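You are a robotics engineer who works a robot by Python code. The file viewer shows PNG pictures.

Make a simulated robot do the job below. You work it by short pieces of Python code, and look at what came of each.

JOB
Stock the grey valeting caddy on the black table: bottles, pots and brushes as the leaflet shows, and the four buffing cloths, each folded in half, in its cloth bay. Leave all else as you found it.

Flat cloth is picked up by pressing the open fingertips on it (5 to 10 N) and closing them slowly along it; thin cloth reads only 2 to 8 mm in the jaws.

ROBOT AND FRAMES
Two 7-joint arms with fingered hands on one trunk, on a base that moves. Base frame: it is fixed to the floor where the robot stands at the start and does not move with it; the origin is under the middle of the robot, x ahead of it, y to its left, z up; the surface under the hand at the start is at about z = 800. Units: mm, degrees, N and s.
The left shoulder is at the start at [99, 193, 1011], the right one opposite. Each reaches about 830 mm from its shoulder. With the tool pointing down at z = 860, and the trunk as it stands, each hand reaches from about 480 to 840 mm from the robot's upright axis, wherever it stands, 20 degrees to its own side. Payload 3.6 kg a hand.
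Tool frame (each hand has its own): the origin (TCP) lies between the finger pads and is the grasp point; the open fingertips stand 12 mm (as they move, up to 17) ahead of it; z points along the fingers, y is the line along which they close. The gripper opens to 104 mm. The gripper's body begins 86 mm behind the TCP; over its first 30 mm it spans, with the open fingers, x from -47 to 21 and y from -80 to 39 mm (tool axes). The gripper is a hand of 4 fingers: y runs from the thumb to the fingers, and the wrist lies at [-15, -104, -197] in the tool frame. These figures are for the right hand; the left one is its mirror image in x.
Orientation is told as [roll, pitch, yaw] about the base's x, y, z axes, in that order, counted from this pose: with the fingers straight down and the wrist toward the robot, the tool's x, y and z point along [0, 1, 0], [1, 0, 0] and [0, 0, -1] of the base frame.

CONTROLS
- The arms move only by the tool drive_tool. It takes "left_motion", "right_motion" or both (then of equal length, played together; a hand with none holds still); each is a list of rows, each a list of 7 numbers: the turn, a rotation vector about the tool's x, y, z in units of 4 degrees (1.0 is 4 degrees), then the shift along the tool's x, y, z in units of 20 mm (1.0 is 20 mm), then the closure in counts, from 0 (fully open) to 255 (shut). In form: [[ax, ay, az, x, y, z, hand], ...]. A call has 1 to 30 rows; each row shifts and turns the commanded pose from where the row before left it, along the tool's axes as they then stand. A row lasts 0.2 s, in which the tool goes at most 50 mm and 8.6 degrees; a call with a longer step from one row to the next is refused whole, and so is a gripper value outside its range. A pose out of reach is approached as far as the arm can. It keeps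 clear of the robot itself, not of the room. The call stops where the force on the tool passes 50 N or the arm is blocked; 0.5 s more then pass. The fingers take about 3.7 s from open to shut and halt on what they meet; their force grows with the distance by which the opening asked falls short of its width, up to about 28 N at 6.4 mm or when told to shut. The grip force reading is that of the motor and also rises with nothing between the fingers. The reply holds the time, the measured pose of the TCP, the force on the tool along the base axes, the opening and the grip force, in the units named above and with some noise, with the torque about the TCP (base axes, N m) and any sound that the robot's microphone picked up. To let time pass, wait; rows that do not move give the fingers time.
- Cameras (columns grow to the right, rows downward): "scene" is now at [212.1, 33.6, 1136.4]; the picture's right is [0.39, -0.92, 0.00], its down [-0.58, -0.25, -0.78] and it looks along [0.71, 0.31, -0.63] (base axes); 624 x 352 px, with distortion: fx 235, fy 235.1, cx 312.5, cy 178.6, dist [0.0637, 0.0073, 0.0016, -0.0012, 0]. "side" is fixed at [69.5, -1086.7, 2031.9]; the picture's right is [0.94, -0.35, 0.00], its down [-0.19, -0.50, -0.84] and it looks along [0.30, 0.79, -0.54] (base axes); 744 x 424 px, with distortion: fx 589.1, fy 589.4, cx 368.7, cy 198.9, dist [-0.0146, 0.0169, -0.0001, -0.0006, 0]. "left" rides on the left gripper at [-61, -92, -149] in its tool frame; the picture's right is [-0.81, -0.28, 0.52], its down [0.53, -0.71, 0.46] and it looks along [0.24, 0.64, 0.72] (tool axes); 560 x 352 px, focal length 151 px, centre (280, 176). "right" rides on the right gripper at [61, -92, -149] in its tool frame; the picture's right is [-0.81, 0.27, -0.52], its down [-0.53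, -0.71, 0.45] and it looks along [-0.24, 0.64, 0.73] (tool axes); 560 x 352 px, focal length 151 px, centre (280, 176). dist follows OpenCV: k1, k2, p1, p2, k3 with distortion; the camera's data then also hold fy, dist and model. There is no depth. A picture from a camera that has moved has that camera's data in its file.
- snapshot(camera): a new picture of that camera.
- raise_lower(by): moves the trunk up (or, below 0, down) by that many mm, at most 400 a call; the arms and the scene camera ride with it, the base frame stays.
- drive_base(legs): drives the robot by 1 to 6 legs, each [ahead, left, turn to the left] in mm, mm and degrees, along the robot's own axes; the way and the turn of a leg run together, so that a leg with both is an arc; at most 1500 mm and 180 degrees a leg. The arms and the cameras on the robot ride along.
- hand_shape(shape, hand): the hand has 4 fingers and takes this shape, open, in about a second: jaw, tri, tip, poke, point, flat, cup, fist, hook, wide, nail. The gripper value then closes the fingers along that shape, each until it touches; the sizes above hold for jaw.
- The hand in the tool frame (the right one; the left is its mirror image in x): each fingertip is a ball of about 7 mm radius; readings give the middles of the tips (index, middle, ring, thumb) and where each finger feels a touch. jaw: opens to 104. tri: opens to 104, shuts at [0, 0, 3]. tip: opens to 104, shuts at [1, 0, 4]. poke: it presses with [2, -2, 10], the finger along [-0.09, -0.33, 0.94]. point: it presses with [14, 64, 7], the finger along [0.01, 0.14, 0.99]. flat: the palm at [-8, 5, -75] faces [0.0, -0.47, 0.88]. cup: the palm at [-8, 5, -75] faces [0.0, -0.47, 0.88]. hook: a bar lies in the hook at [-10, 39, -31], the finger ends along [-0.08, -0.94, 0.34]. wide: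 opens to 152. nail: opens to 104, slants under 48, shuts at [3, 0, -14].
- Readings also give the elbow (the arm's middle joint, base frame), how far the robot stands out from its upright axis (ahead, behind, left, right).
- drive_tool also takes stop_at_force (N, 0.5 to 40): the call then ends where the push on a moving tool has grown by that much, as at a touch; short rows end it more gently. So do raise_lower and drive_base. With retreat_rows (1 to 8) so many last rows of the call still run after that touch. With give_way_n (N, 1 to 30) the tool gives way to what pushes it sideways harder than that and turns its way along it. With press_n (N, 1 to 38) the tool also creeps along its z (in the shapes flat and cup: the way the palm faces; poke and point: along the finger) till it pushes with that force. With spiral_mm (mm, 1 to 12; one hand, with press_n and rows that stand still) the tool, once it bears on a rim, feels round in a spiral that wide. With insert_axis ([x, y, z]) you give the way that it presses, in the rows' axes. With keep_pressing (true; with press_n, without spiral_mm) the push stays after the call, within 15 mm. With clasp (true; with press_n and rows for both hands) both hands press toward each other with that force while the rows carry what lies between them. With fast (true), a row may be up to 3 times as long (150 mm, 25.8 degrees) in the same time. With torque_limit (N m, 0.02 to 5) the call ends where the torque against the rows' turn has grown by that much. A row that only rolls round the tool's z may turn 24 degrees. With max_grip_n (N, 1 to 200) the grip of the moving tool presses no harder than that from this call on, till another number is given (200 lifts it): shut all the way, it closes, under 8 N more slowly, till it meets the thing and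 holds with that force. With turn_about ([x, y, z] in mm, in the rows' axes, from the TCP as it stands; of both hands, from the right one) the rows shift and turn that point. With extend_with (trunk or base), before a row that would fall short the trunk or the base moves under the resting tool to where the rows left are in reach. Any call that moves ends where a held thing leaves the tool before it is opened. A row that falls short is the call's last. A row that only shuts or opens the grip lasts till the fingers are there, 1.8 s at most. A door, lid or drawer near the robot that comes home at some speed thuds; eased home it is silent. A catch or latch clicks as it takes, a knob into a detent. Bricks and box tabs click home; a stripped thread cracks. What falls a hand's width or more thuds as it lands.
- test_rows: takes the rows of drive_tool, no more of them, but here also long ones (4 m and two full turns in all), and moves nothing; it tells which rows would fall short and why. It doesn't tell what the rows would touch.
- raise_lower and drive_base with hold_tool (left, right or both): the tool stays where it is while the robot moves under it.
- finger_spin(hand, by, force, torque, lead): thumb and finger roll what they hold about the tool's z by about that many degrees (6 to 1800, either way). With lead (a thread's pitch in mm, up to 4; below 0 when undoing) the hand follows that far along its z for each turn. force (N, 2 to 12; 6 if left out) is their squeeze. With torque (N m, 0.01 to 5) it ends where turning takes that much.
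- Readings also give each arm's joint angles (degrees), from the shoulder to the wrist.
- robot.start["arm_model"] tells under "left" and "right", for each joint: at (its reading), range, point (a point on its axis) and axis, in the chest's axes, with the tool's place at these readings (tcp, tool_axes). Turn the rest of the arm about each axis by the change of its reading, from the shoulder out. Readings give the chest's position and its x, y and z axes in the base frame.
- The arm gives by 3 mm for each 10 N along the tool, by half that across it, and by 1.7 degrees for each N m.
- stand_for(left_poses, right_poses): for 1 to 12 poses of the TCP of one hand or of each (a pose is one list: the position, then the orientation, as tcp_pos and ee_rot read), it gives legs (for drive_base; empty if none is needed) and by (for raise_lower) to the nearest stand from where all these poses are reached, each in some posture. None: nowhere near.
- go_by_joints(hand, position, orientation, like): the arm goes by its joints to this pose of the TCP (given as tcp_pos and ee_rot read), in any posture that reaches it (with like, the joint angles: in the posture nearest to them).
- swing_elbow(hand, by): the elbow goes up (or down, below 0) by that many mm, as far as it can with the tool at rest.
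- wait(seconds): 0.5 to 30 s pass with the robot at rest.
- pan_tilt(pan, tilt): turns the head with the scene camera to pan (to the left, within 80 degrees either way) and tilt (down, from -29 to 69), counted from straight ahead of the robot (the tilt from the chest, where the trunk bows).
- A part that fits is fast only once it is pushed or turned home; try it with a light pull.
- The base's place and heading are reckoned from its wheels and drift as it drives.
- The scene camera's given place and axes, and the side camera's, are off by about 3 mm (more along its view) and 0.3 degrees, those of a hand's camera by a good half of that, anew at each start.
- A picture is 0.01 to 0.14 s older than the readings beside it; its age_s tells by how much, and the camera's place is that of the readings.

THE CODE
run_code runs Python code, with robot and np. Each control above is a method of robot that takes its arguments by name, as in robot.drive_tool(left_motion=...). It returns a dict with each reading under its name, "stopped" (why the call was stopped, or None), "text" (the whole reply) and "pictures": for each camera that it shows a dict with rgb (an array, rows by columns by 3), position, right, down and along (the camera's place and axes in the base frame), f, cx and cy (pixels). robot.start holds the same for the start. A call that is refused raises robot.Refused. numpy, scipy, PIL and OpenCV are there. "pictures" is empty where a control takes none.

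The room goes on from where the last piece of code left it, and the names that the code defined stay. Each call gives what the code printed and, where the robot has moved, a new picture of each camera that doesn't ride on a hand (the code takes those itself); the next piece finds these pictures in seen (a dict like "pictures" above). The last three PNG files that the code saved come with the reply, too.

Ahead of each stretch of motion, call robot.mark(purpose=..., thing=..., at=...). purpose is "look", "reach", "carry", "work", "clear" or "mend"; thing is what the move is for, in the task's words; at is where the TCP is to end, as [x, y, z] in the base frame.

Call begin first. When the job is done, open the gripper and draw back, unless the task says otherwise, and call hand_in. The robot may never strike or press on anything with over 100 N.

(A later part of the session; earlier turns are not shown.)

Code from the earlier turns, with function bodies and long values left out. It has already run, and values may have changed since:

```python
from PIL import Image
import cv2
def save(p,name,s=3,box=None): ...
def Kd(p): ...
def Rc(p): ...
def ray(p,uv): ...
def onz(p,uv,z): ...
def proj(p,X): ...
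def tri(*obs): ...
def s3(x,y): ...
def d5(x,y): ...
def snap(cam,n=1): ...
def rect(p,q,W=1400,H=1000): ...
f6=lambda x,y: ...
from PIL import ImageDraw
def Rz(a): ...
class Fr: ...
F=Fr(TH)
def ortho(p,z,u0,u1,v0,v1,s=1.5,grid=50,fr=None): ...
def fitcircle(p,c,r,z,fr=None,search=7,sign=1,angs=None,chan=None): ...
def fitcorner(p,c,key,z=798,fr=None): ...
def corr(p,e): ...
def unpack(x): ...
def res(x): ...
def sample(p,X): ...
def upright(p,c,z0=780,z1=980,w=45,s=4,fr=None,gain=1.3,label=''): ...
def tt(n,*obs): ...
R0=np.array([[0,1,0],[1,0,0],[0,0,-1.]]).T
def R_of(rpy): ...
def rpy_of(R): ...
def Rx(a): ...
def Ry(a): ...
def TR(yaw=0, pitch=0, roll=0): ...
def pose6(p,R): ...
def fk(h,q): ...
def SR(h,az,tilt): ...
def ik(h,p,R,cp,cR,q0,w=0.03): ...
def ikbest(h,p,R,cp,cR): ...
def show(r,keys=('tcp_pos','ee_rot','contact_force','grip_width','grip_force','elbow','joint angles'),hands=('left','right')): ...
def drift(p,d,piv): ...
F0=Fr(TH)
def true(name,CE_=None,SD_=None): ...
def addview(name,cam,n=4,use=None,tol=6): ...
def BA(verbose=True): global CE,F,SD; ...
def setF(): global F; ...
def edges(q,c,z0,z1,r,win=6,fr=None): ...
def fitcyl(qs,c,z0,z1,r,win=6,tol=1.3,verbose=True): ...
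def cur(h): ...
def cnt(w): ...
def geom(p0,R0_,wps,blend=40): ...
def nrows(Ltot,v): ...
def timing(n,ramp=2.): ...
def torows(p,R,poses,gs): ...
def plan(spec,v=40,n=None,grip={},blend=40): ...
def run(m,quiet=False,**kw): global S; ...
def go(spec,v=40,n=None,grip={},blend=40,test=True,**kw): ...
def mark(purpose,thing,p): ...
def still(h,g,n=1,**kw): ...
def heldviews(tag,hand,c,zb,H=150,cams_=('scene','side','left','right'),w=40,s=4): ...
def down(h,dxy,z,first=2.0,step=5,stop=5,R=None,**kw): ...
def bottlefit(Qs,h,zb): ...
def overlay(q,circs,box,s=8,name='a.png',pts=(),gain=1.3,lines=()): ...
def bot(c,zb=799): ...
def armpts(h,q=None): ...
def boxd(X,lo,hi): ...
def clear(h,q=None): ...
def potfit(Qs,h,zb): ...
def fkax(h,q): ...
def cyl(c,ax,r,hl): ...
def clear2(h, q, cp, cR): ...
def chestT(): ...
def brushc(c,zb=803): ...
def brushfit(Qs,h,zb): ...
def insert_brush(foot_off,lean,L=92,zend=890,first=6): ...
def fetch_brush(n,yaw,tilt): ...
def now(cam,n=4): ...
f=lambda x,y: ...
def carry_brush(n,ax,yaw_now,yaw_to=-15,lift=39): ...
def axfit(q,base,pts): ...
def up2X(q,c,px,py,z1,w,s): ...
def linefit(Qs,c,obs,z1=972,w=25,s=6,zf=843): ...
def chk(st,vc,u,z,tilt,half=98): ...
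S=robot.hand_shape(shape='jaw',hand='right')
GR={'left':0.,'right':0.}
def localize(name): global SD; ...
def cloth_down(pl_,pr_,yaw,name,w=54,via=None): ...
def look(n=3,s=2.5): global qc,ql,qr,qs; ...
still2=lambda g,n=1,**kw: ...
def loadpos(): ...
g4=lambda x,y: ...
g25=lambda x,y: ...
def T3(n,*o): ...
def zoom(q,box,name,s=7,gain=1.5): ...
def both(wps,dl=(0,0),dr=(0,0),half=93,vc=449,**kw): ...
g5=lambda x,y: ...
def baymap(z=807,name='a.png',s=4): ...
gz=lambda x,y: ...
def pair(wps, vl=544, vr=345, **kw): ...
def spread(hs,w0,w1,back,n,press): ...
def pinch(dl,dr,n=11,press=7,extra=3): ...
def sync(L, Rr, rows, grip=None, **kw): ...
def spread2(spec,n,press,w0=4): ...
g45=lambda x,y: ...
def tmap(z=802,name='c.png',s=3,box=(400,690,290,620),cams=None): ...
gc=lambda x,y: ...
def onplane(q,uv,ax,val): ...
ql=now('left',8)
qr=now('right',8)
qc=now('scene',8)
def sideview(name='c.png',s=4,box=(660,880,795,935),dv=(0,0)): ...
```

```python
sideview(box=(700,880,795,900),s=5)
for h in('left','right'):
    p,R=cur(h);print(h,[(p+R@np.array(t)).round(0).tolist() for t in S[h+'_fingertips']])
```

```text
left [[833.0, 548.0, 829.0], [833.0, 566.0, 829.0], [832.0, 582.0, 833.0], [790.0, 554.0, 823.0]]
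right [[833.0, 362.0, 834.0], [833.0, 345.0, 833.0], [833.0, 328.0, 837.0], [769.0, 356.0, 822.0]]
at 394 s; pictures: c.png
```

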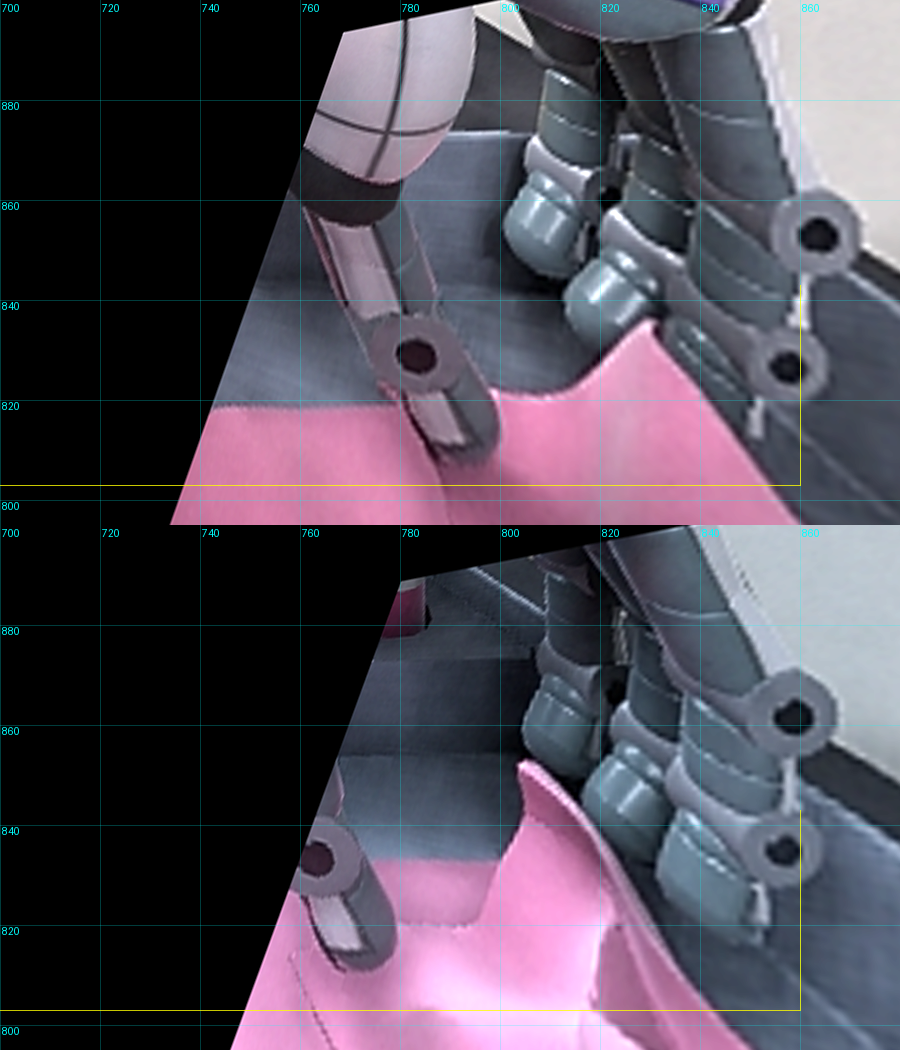

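```python
def thumb(h):
    p,R=cur(h);return p+R@np.array(S[h+'_fingertips'][3])
def thumbpull(spec,n,press,pre=0,post=1):
    m={}
    for h,(du,dv,w1) in spec.items():
        p,R=cur(h);w0=104*(1-GR[h]/255);rows=[[0,0,0,0,0,0,GR[h]]]*pre
        fr=np.diff(np.concatenate([[0],timing(n)])) if False else np.full(n,1/n)
        w=w0
        for f in fr:
            dw=(w1-w0)*f;w+=dw
            d=R.T@np.array([du*f,dv*f,0])+np.array([0,dw/2,0])
            rows.append([0,0,0,*(d/20),cnt(w)])
        m[h+'_motion']=rows+[[0,0,0,0,0,0,cnt(w1)]]*post
    return run(m,press_n=press)
mark('work','pink buffing cloth',(757,557,828))
sync([((816,555,828),15)],[((801,356,829),13)],[4],grip={'left':cnt(20)})
run({'left_motion':[[0,0,0,0,0,0,GR['left']]]*3,'right_motion':[[0,0,0,0,0,0,GR['right']]]*3},press_n=4)
print(thumb('left'),thumb('right'));loadpos()
look();baymap(807,'c.png',3)
```

```text
t 395.5 stopped: stopped in row 4 (left hand): the held thing left the tool; the commanded pose is now the measured one
  left T [815.7 554.6 827.4] rpy [  0.2 -15.    0.2] F [-0.6 -0.1 -0.2] w 15.9 g 0.1 elb [408. 703. 976.] q [120.  17. -76.  52.  44. -52.  44.]
  right T [801.3 355.4 829.4] rpy [ -0. -13.  -0.] F [-0.4 -0.4 -0.7] w 49.0 g 0.1 elb [ 411.  184. 1003.] q [ 126.   18.  -90.   56. -128.   52. -128.]
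    left joints allow a turn about the tool's z of : [40.0, -40.0]
    right joints allow a turn about the tool's z of : [50.0, -20.0]
    stopped in row 4 (left hand) : the held thing left the tool; the commanded pose is now the measured one
t 396.7 stopped: None
  left T [816.1 555.1 824.5] rpy [  0.2 -14.9   0.2] F [-1.4  0.3  1.7] w 21.5 g 0.1 elb [408. 701. 975.] q [119.  16. -76.  51.  44. -52.  44.]
  right T [801.7 355.3 825. ] rpy [ -0.  -12.9  -0. ] F [-0.3 -0.1  2.1] w 49.0 g 0.1 elb [ 411.  185. 1001.] q [ 125.   18.  -90.   56. -128.   52. -128.]
    left_mean force : [-1.13, -0.21, 1.35]
    right_mean force : [-0.3, -0.29, 0.49]
    left joints allow a turn about the tool's z of : [30.0, -40.0]
    right joints allow a turn about the tool's z of : [50.0, -20.0]
[799.8 554.6 818.6] [770.9 354.9 815.4]
left load at du 21 dv 14 [[-5.9, 17.7, 4.7], [10.4, 16.4, 3.6], [27.4, 17.1, 0.1], [-0.5, -17.3, 1.5]] None
right load at du -11 dv -7 [[5.8, 32.0, 3.6], [-11.2, 31.8, 3.7], [-27.5, 32.8, 0.3], [-0.4, -32.2, 2.5]] None
at 397 s; pictures: scene, side, a.png, b.png, c.png
```

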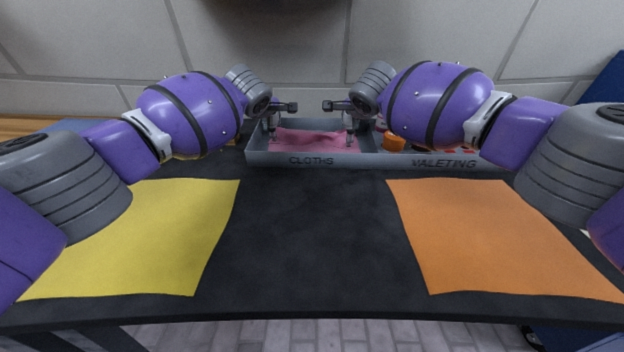

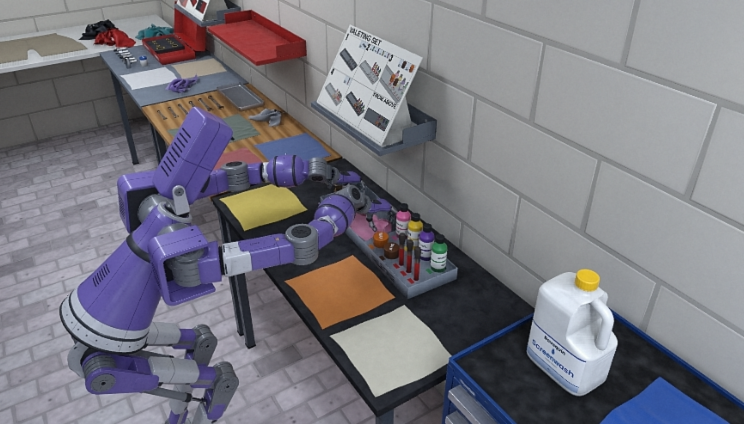

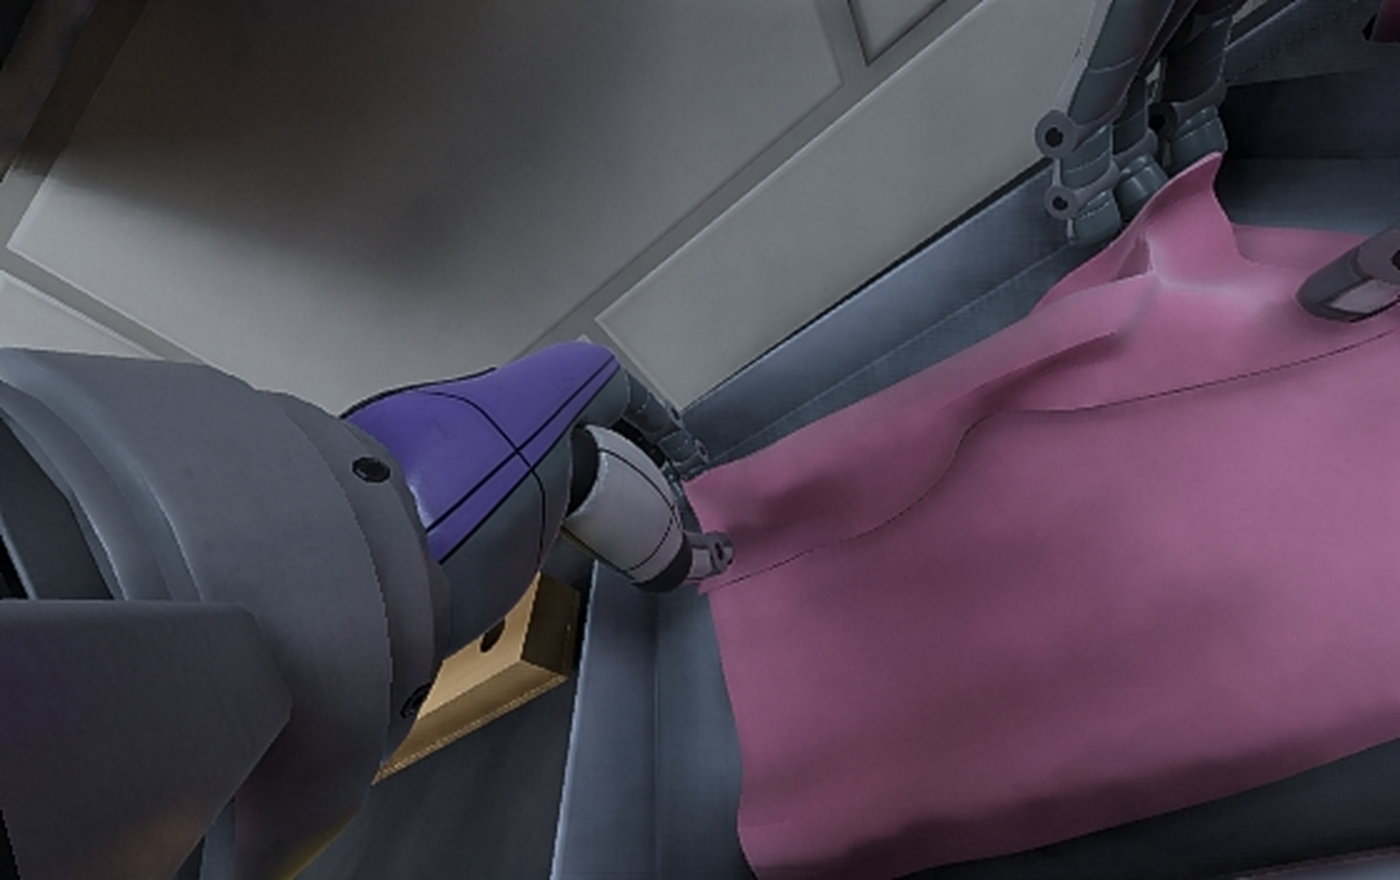

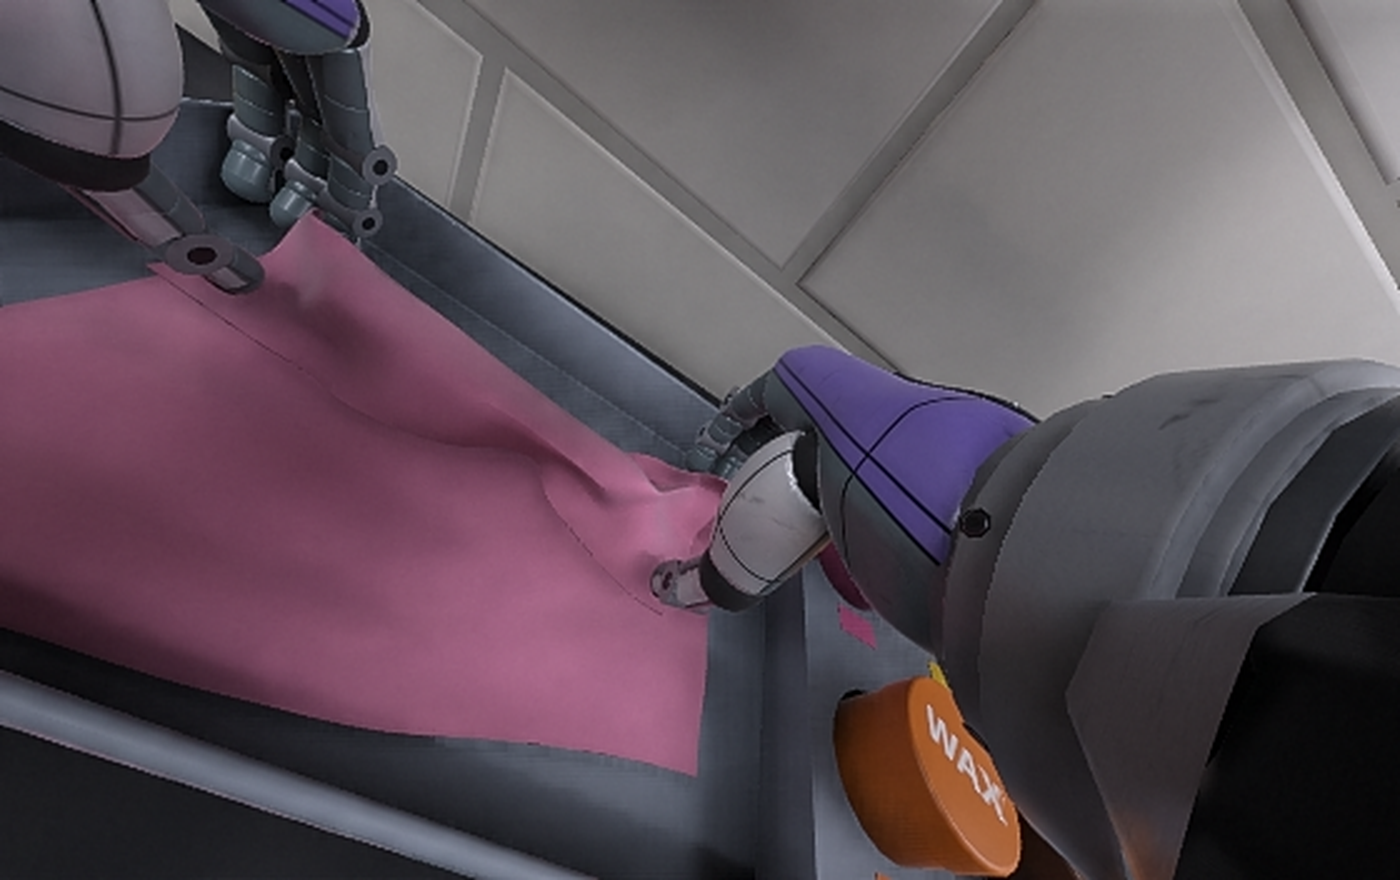

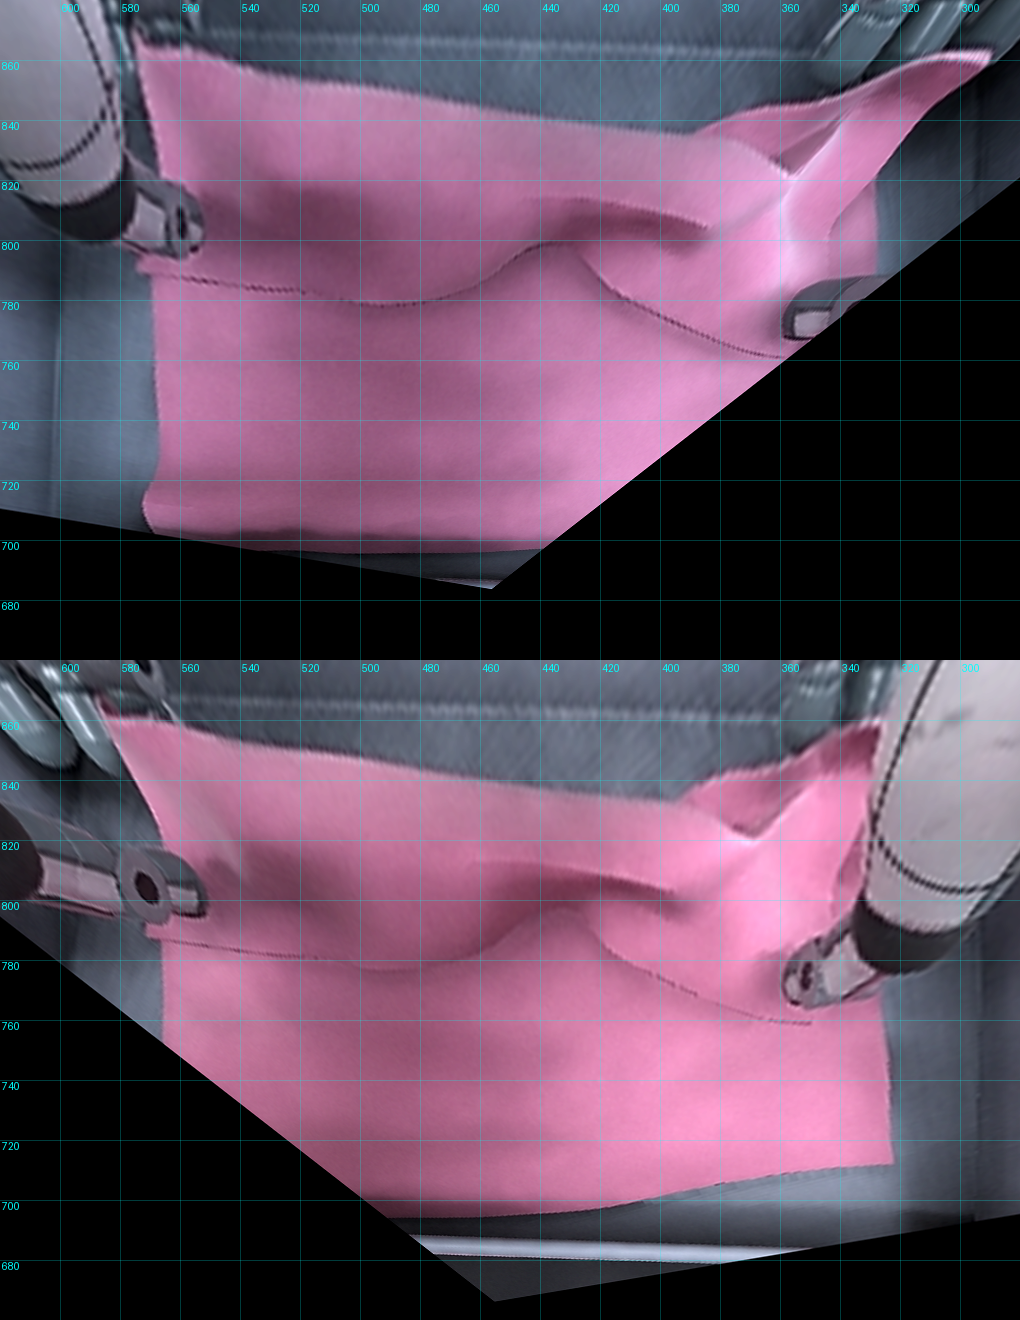

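```python
go({'left':[((814.5,555,825),TR(0,-22))]},n=3)
thumbpull({'left':(-42,2,50),'right':(-20,-10,58)},8,4,pre=3,post=0)
print(thumb('left'),thumb('right'));loadpos()
look();baymap(807,'c.png',3)
```

```text
t 397.8 stopped: None
  left T [814.4 554.2 825.9] rpy [ -0.2 -21.9   0.1] F [-2.2  0.8  4.7] w 19.7 g 0.1 elb [400. 724. 961.] q [116.  21. -77.  61.  33. -50.  54.]
    left joints allow a turn about the tool's z of : [30.0, -60.0]
t 400.6 stopped: None
  left T [787.1 555.1 830.6] rpy [ -0.3 -21.9   0.2] F [-1.3 -0.9  7.8] w 47.3 g 0.0 elb [391. 749. 957.] q [115.  26. -76.  72.  31. -55.  58.]
  right T [786.7 347.1 826.4] rpy [  0.2 -12.9  -0. ] F [2.5 0.7 6.4] w 60.3 g 0.0 elb [ 406.  164. 1002.] q [ 126.   22.  -90.   63. -130.   54. -125.]
    left joints allow a turn about the tool's z of : [40.0, -70.0]
    right joints allow a turn about the tool's z of : [60.0, -20.0]
[760.6 555.5 817.7] [749.2 346.3 814.4]
left load at du -24 dv 4 [[-7.3, 29.5, 4.8], [10.7, 30.6, 3.8], [26.0, 30.5, 1.3], [0.5, -29.4, 2.1]] None
right load at du -23 dv 13 [[6.8, 34.9, 4.0], [-11.2, 35.4, 3.8], [-28.8, 36.6, -0.2], [-0.9, -39.3, 3.3]] None
at 401 s; pictures: scene, side, a.png, b.png, c.png
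```

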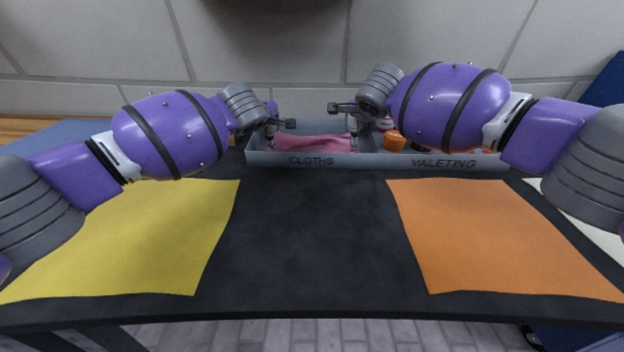

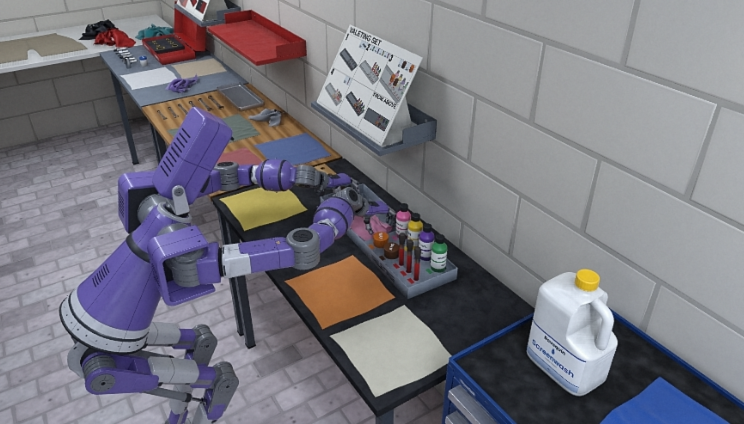

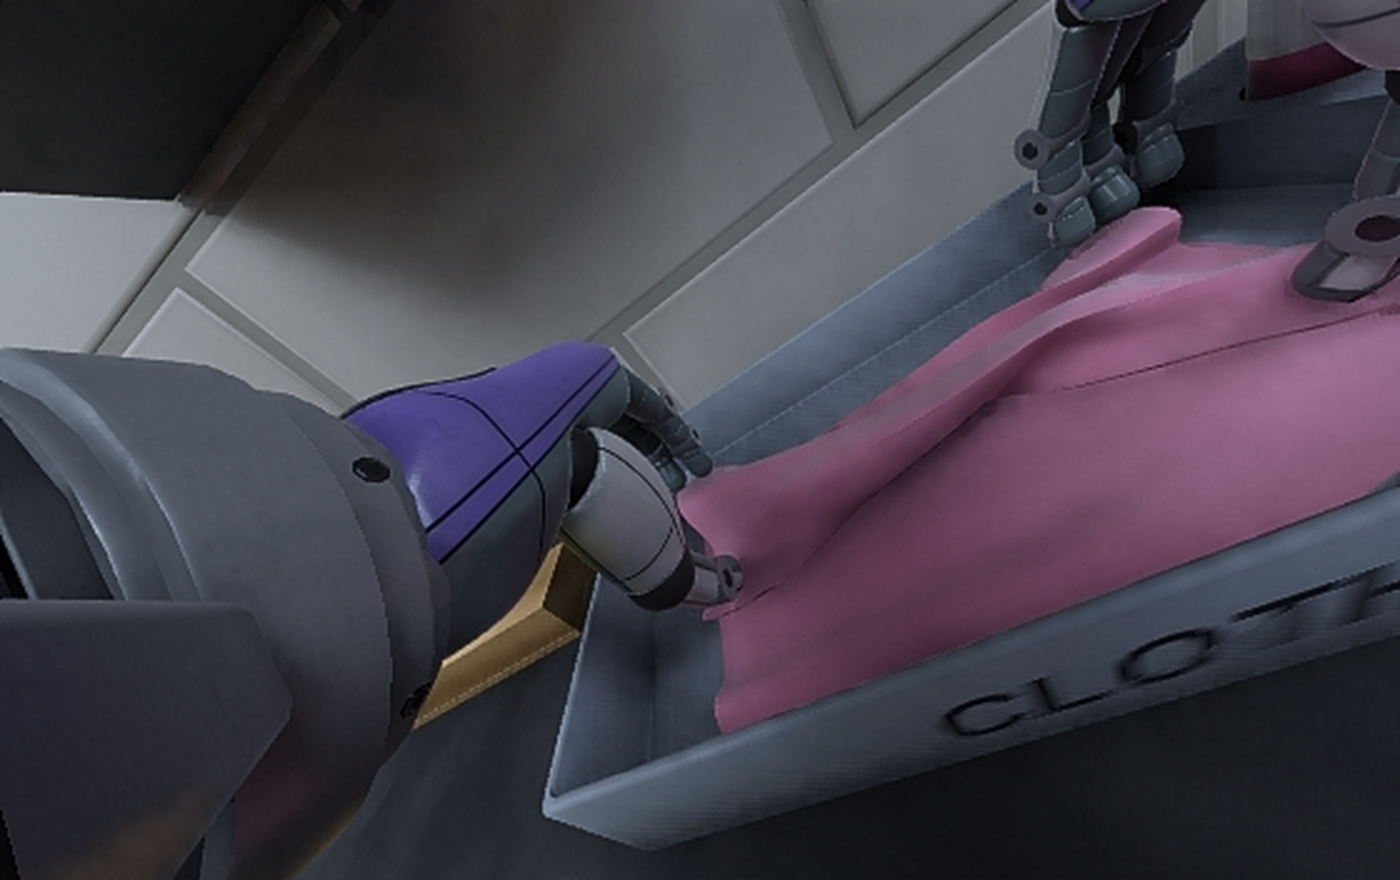

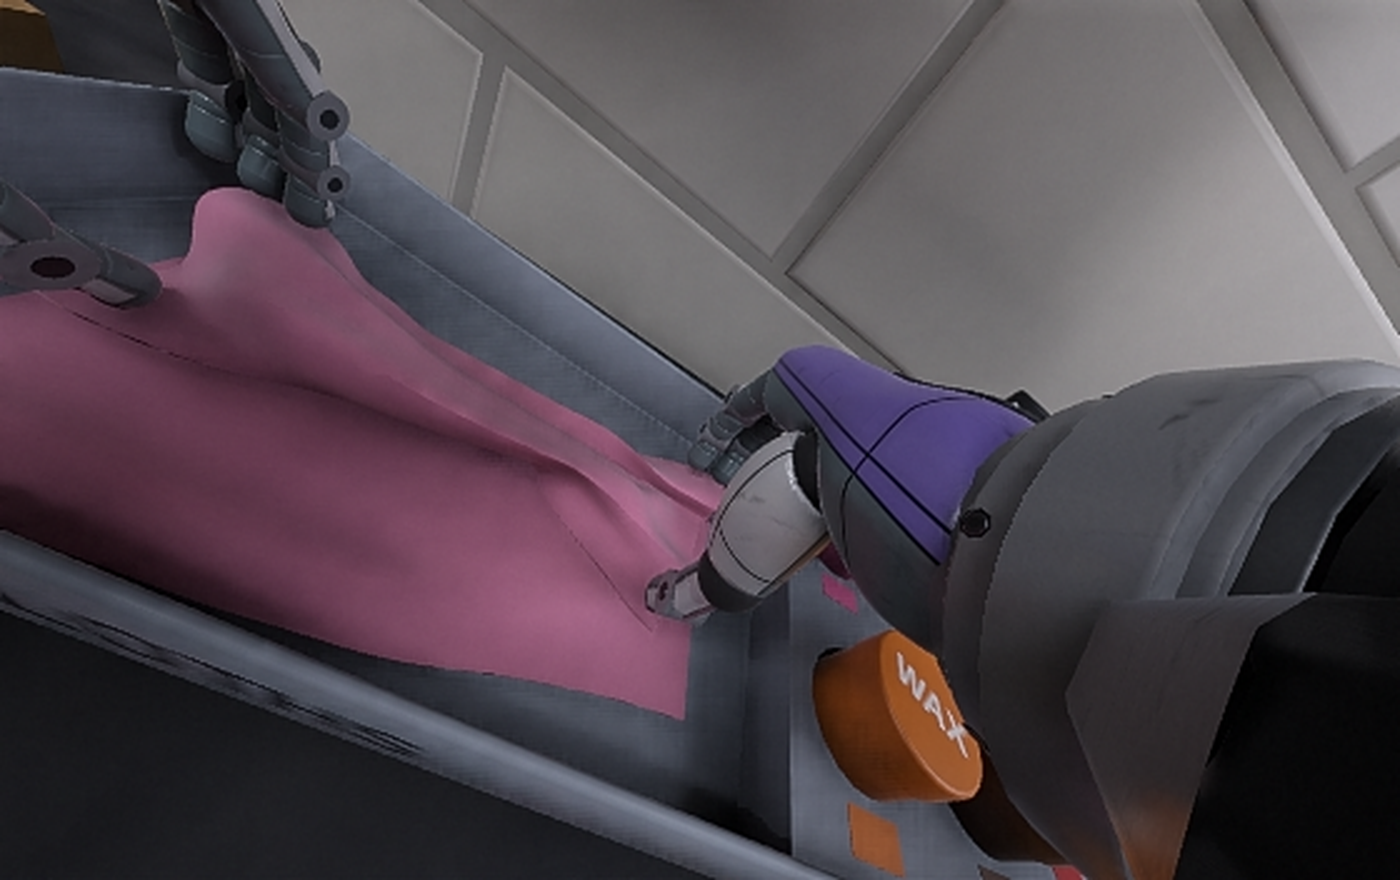

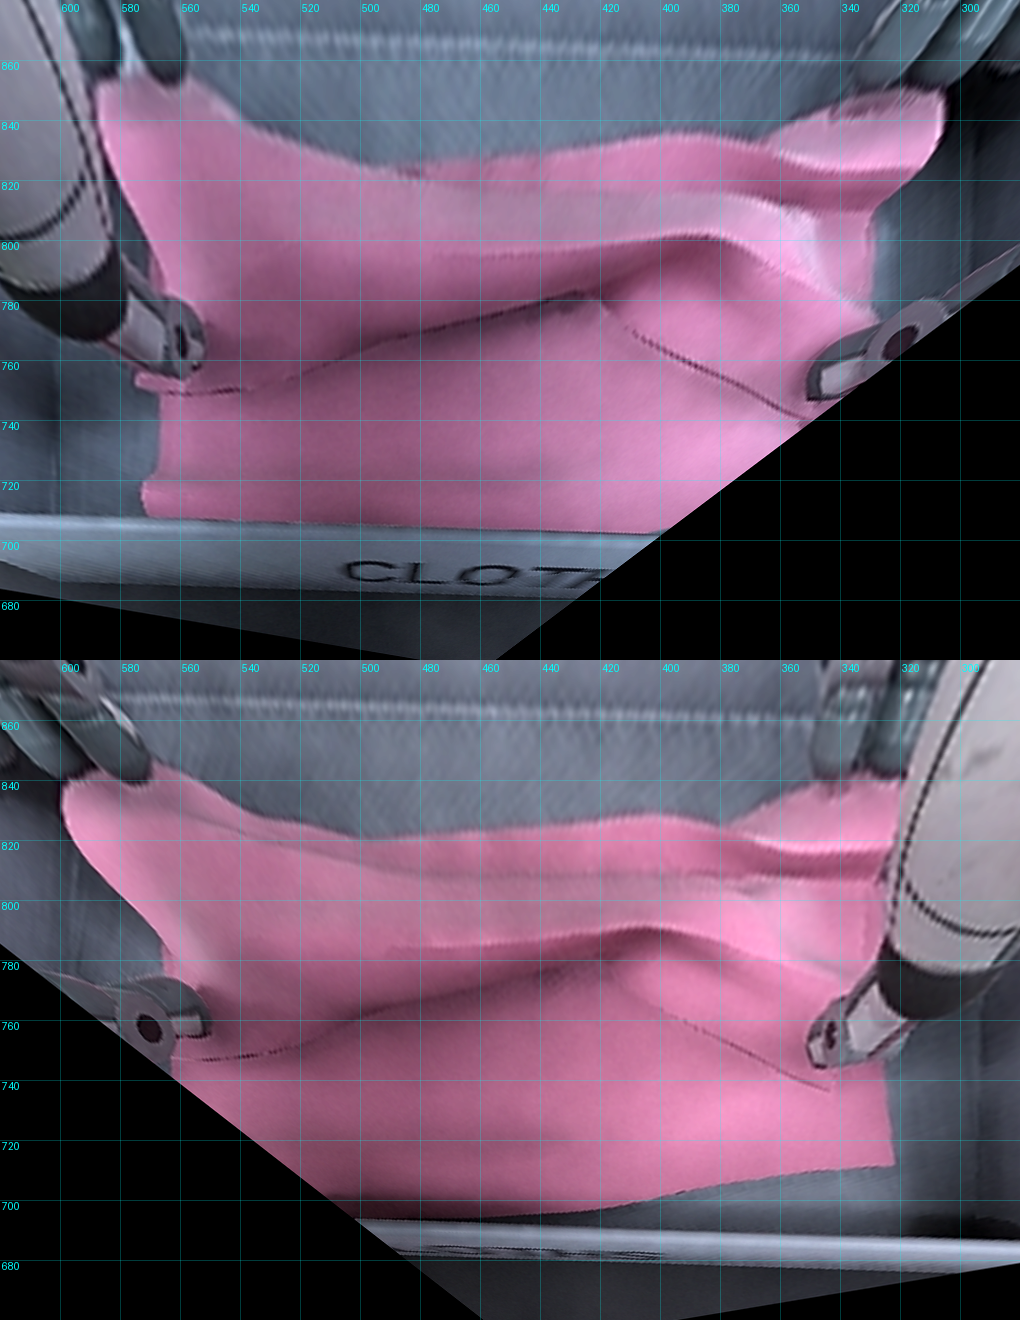

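```python
thumbpull({'left':(-45,3,74),'right':(-25,-15,80)},9,4,pre=0,post=0)
print(thumb('left'),thumb('right'));loadpos()
look();baymap(807,'c.png',3)
```

```text
t 403.0 stopped: None
  left T [755.6 558.3 836.4] rpy [ -0.1 -22.1   0.1] F [ 5.3 -0.9  9.2] w 76.3 g 0.2 elb [380. 775. 953.] q [114.  30. -75.  83.  29. -61.  61.]
  right T [772.7 332.5 827.9] rpy [  0.3 -12.8  -0.1] F [0.8 1.7 5.7] w 80.3 g 0.1 elb [ 398.  141. 1003.] q [ 126.   27.  -90.   70. -130.   55. -123.]
    left_touch : [None, None, None, [-0.8, -57.5, -33.4]]
    left joints allow a turn about the tool's z of : [90.0, -90.0]
    right joints allow a turn about the tool's z of : [70.0, -30.0]
[712.4 557.6 816.8] [723.2 331.7 814. ]
left load at du -38 dv -0 [[-5.8, 44.8, 4.1], [11.1, 43.4, 3.2], [28.0, 44.9, 1.2], [-0.6, -47.4, 1.9]] [None, None, None, [-0.8, -57.5, -33.4]]
right load at du -30 dv 13 [[6.5, 47.2, 3.8], [-11.0, 47.4, 3.7], [-26.7, 48.0, 0.0], [-0.9, -51.3, 2.6]] None
at 403 s; pictures: scene, side, a.png, b.png, c.png
```

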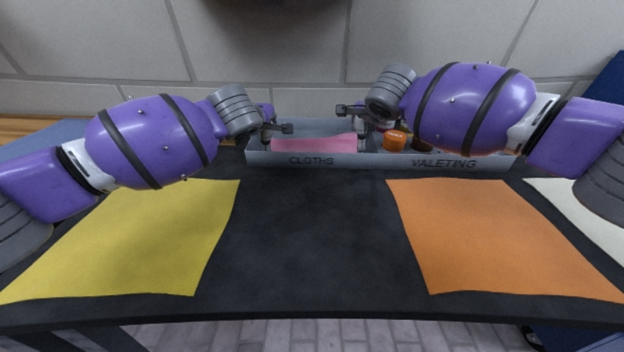

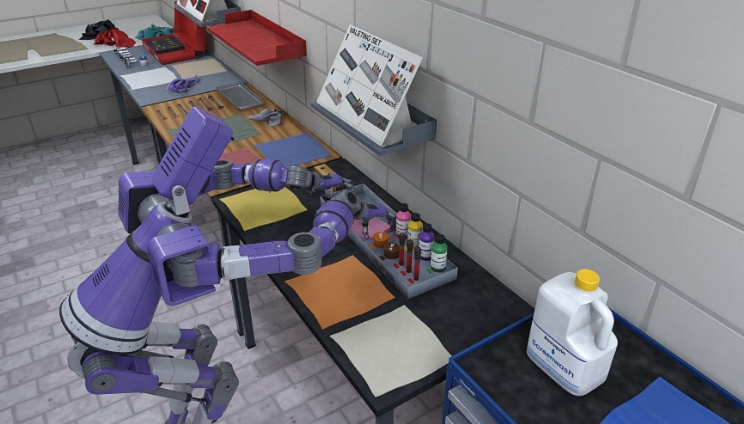

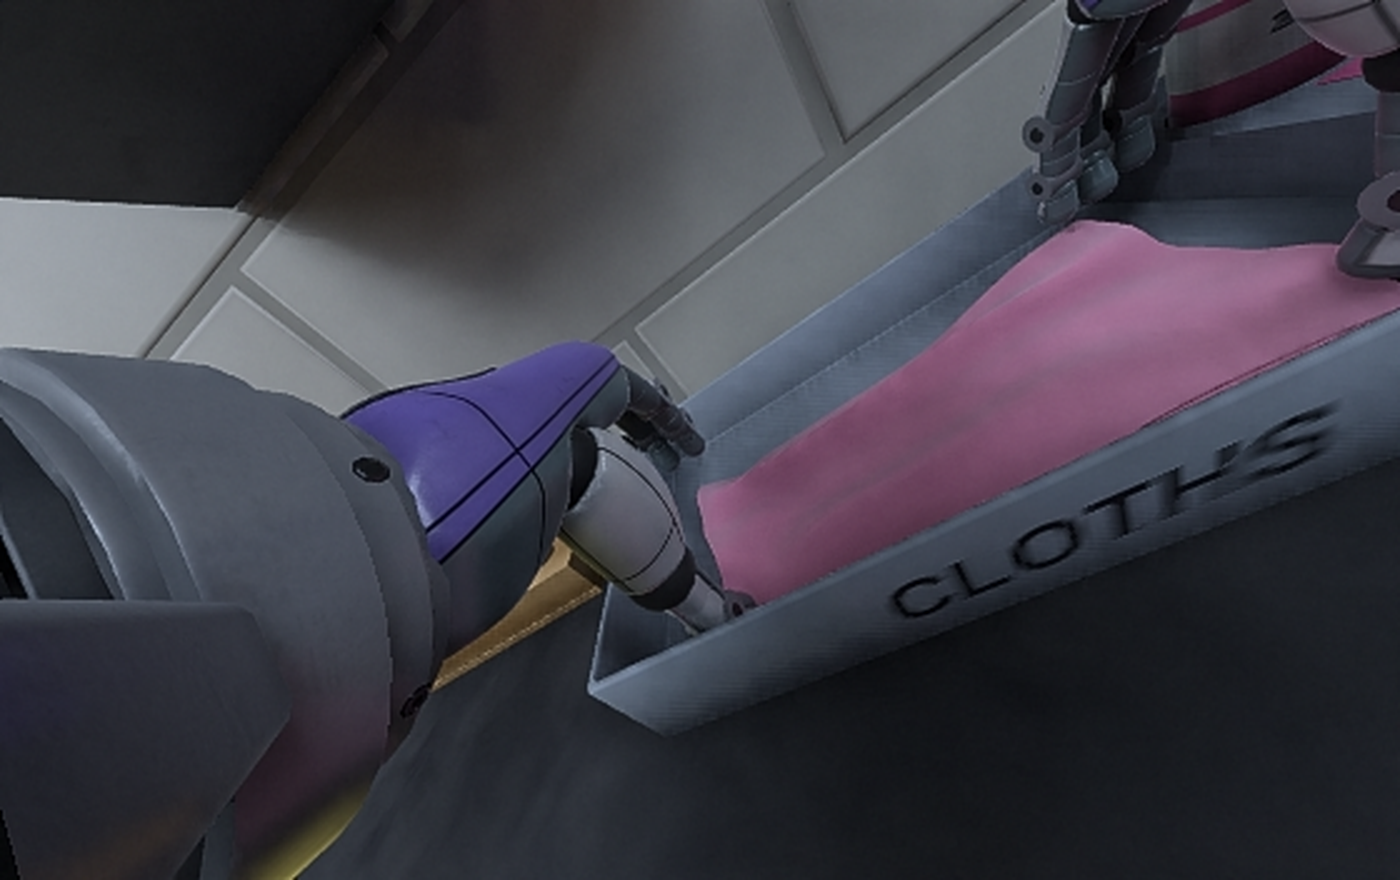

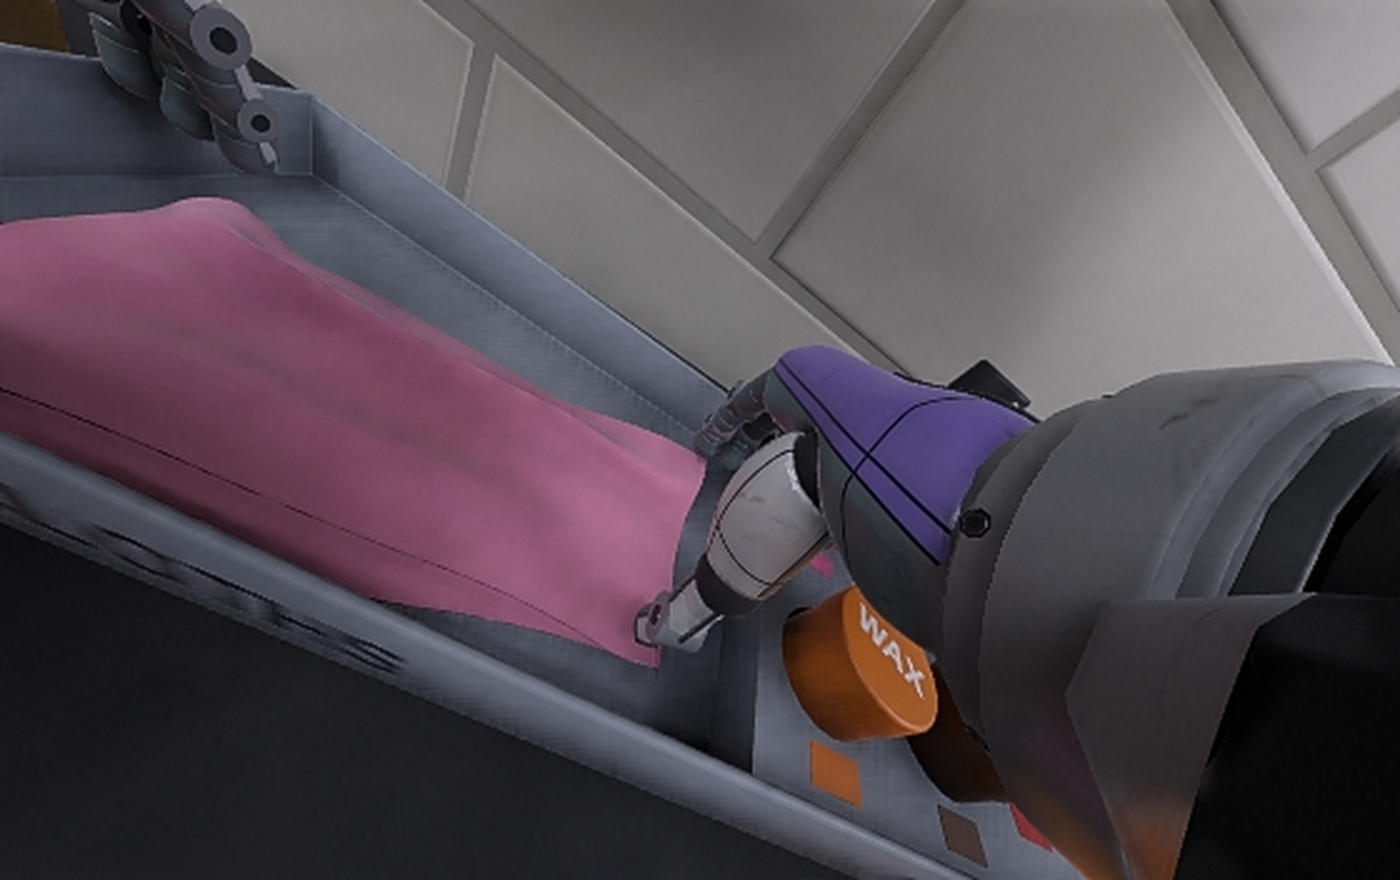

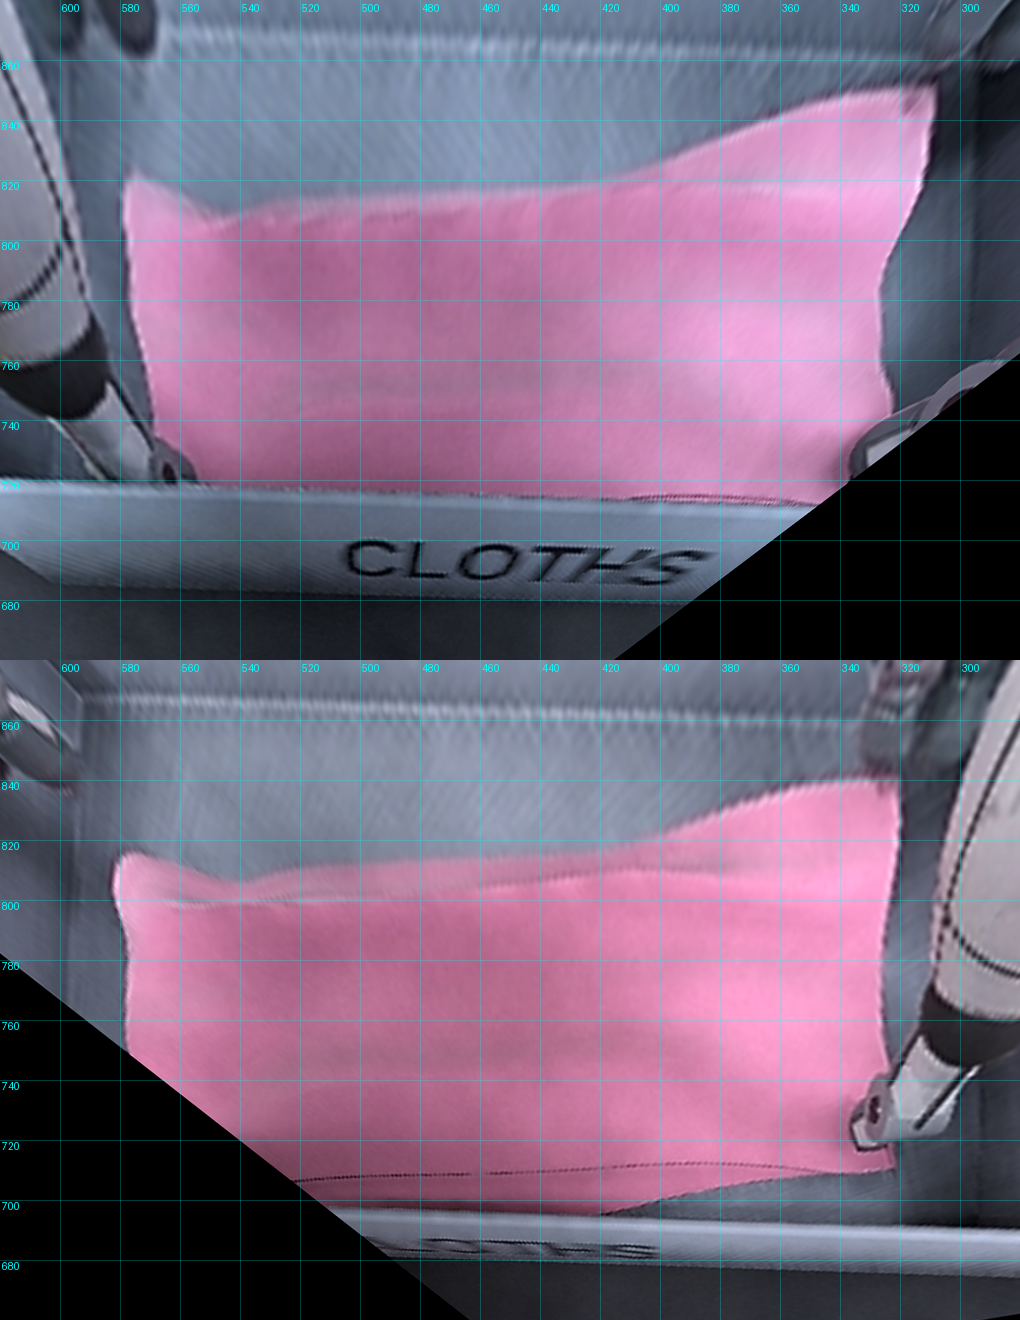

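```python
def pose(p,R): 
    Rb=F.R@R
    from scipy.spatial.transform import Rotation as Ro
    return [*map(float,F.b(p)),*map(float,Ro.from_matrix(Rb@R0.T).as_euler('xyz',degrees=True))]
print(pose(*cur('left')),S['left_tcp_pos'],S['left_ee_rot'])
for nm,vc in(('orange',160),('yellow',738),('white',-129)):
    L=[pose((514,vc+97,z),TR(0,-1)) for z in(812,940)];Rr=[pose((514,vc-97,z),TR(0,-1)) for z in(812,940)]
    r=robot.stand_for(left_poses=L,right_poses=Rr);print(nm,r['text'])
    m=plan({'left':[((740,558,900),TR(0,-10),30),((514,vc+97,880),TR(0,-1),30),((514,vc+97,815),TR(0,-1))],'right':[((750,335,900),TR(0,-10),30),((600,335,1000),TR(0,-1),30),((514,vc-97,880),TR(0,-1),30),((514,vc-97,815),TR(0,-1))]},n=30)
    print(robot.test_rows(**m)['text'][:600])
```

```text
[628.2000000000002, 696.4000000000001, 836.4, -0.10000000000000014, -22.099999999999998, 11.4] [628.2, 696.4, 836.4] [-0.1, -22.1, 11.4]
orange legs: [[0.0, -75.0, 0.0]]
by: 0.0
every row is in reach
left fingertips at the last pose, as now bent (base frame): [[494.0, 357.0, 805.0], [491.0, 373.0, 806.0], [488.0, 390.0, 808.0], [404.0, 344.0, 806.0]]
right fingertips at the last pose, as now bent (base frame): [[535.0, 176.0, 809.0], [538.0, 160.0, 809.0], [542.0, 144.0, 813.0], [439.0, 151.0, 809.0]]
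yellow legs: [[0.0, 0.0, 15.0]]
by: 0.0
every row is in reach
left fingertips at the last pose, as now bent (base frame): [[380.0, 923.0, 805.0], [377.0, 940.0, 806.0], [374.0, 956.0, 809.0], [290.0, 910.0, 806.0]]
right fingertips at the last pose, as now bent (base frame): [[420.0, 743.0, 807.0], [424.0, 727.0, 807.0], [428.0, 711.0, 811.0], [324.0, 718.0, 807.0]]
white legs: [[0.0, -375.0, 0.0]]
by: 0.0
left hand would fall short: row 17, 18, 19, 20, 21, 22, 23, 24, 25, 26, 27, 28 (row 17: the arm would meet the robot's body; short by 9.0 mm and 0.0 degrees; no clear posture reaches the last pose from here; it does with the base 0.0 mm ahead and -300.0 to the left; with extend_with the robot looks for a place from which the rows are in reach)
right hand would fall short: row 21, 22, 23, 24, 25, 26, 27 (row 21: joint 7 at its end (1 is at the shoulder); short by 7.0 mm and 0.0 degrees; another posture of the arm reaches the last pose; with extend_with the robot looks for a place from which the
at 403 s; pictures: scene, side
```

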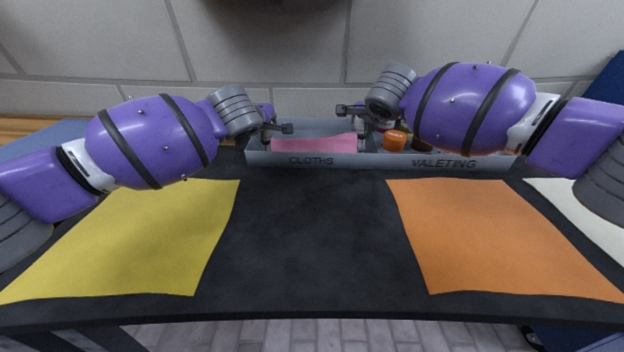

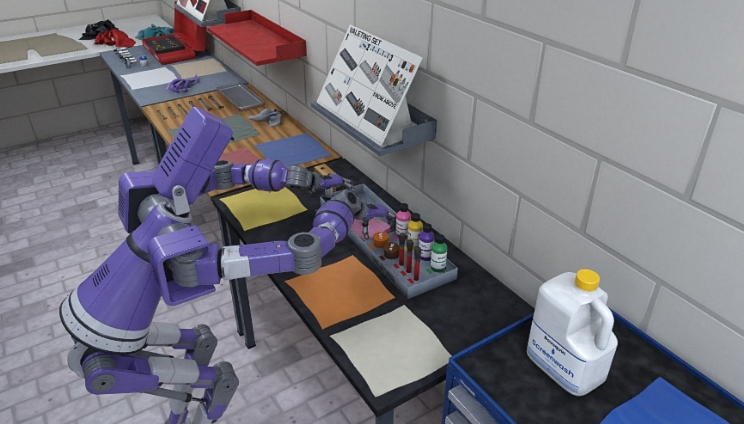

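```python
mark('clear','pink buffing cloth',(735,550,915))
sync([((760,558,856),20),((735,550,915),6)],[((772,334,848),12),((735,345,915),6)],[3,5],grip={'left':cnt(64),'right':cnt(64)})
look();baymap(808,'c.png',3)
```

```text
t 405.0 stopped: None
  left T [734.3 550.  908.7] rpy [-0. -6. -0.] F [-0.6  0.  -0.1] w 63.2 g 0.0 elb [ 398.  745. 1014.] q [126.  24. -71.  72.  53. -76.  45.]
  right T [734.5 343.2 912.2] rpy [-0.3 -6.4  0.1] F [-0.2 -0.4 -0.4] w 62.1 g 0.1 elb [ 395.  140. 1052.] q [ 135.   27.  -87.   74. -118.   70. -129.]
    left joints allow a turn about the tool's z of : [70.0, -70.0]
    right joints allow a turn about the tool's z of : [70.0, -30.0]
at 405 s; pictures: scene, side, a.png, b.png, c.png
```

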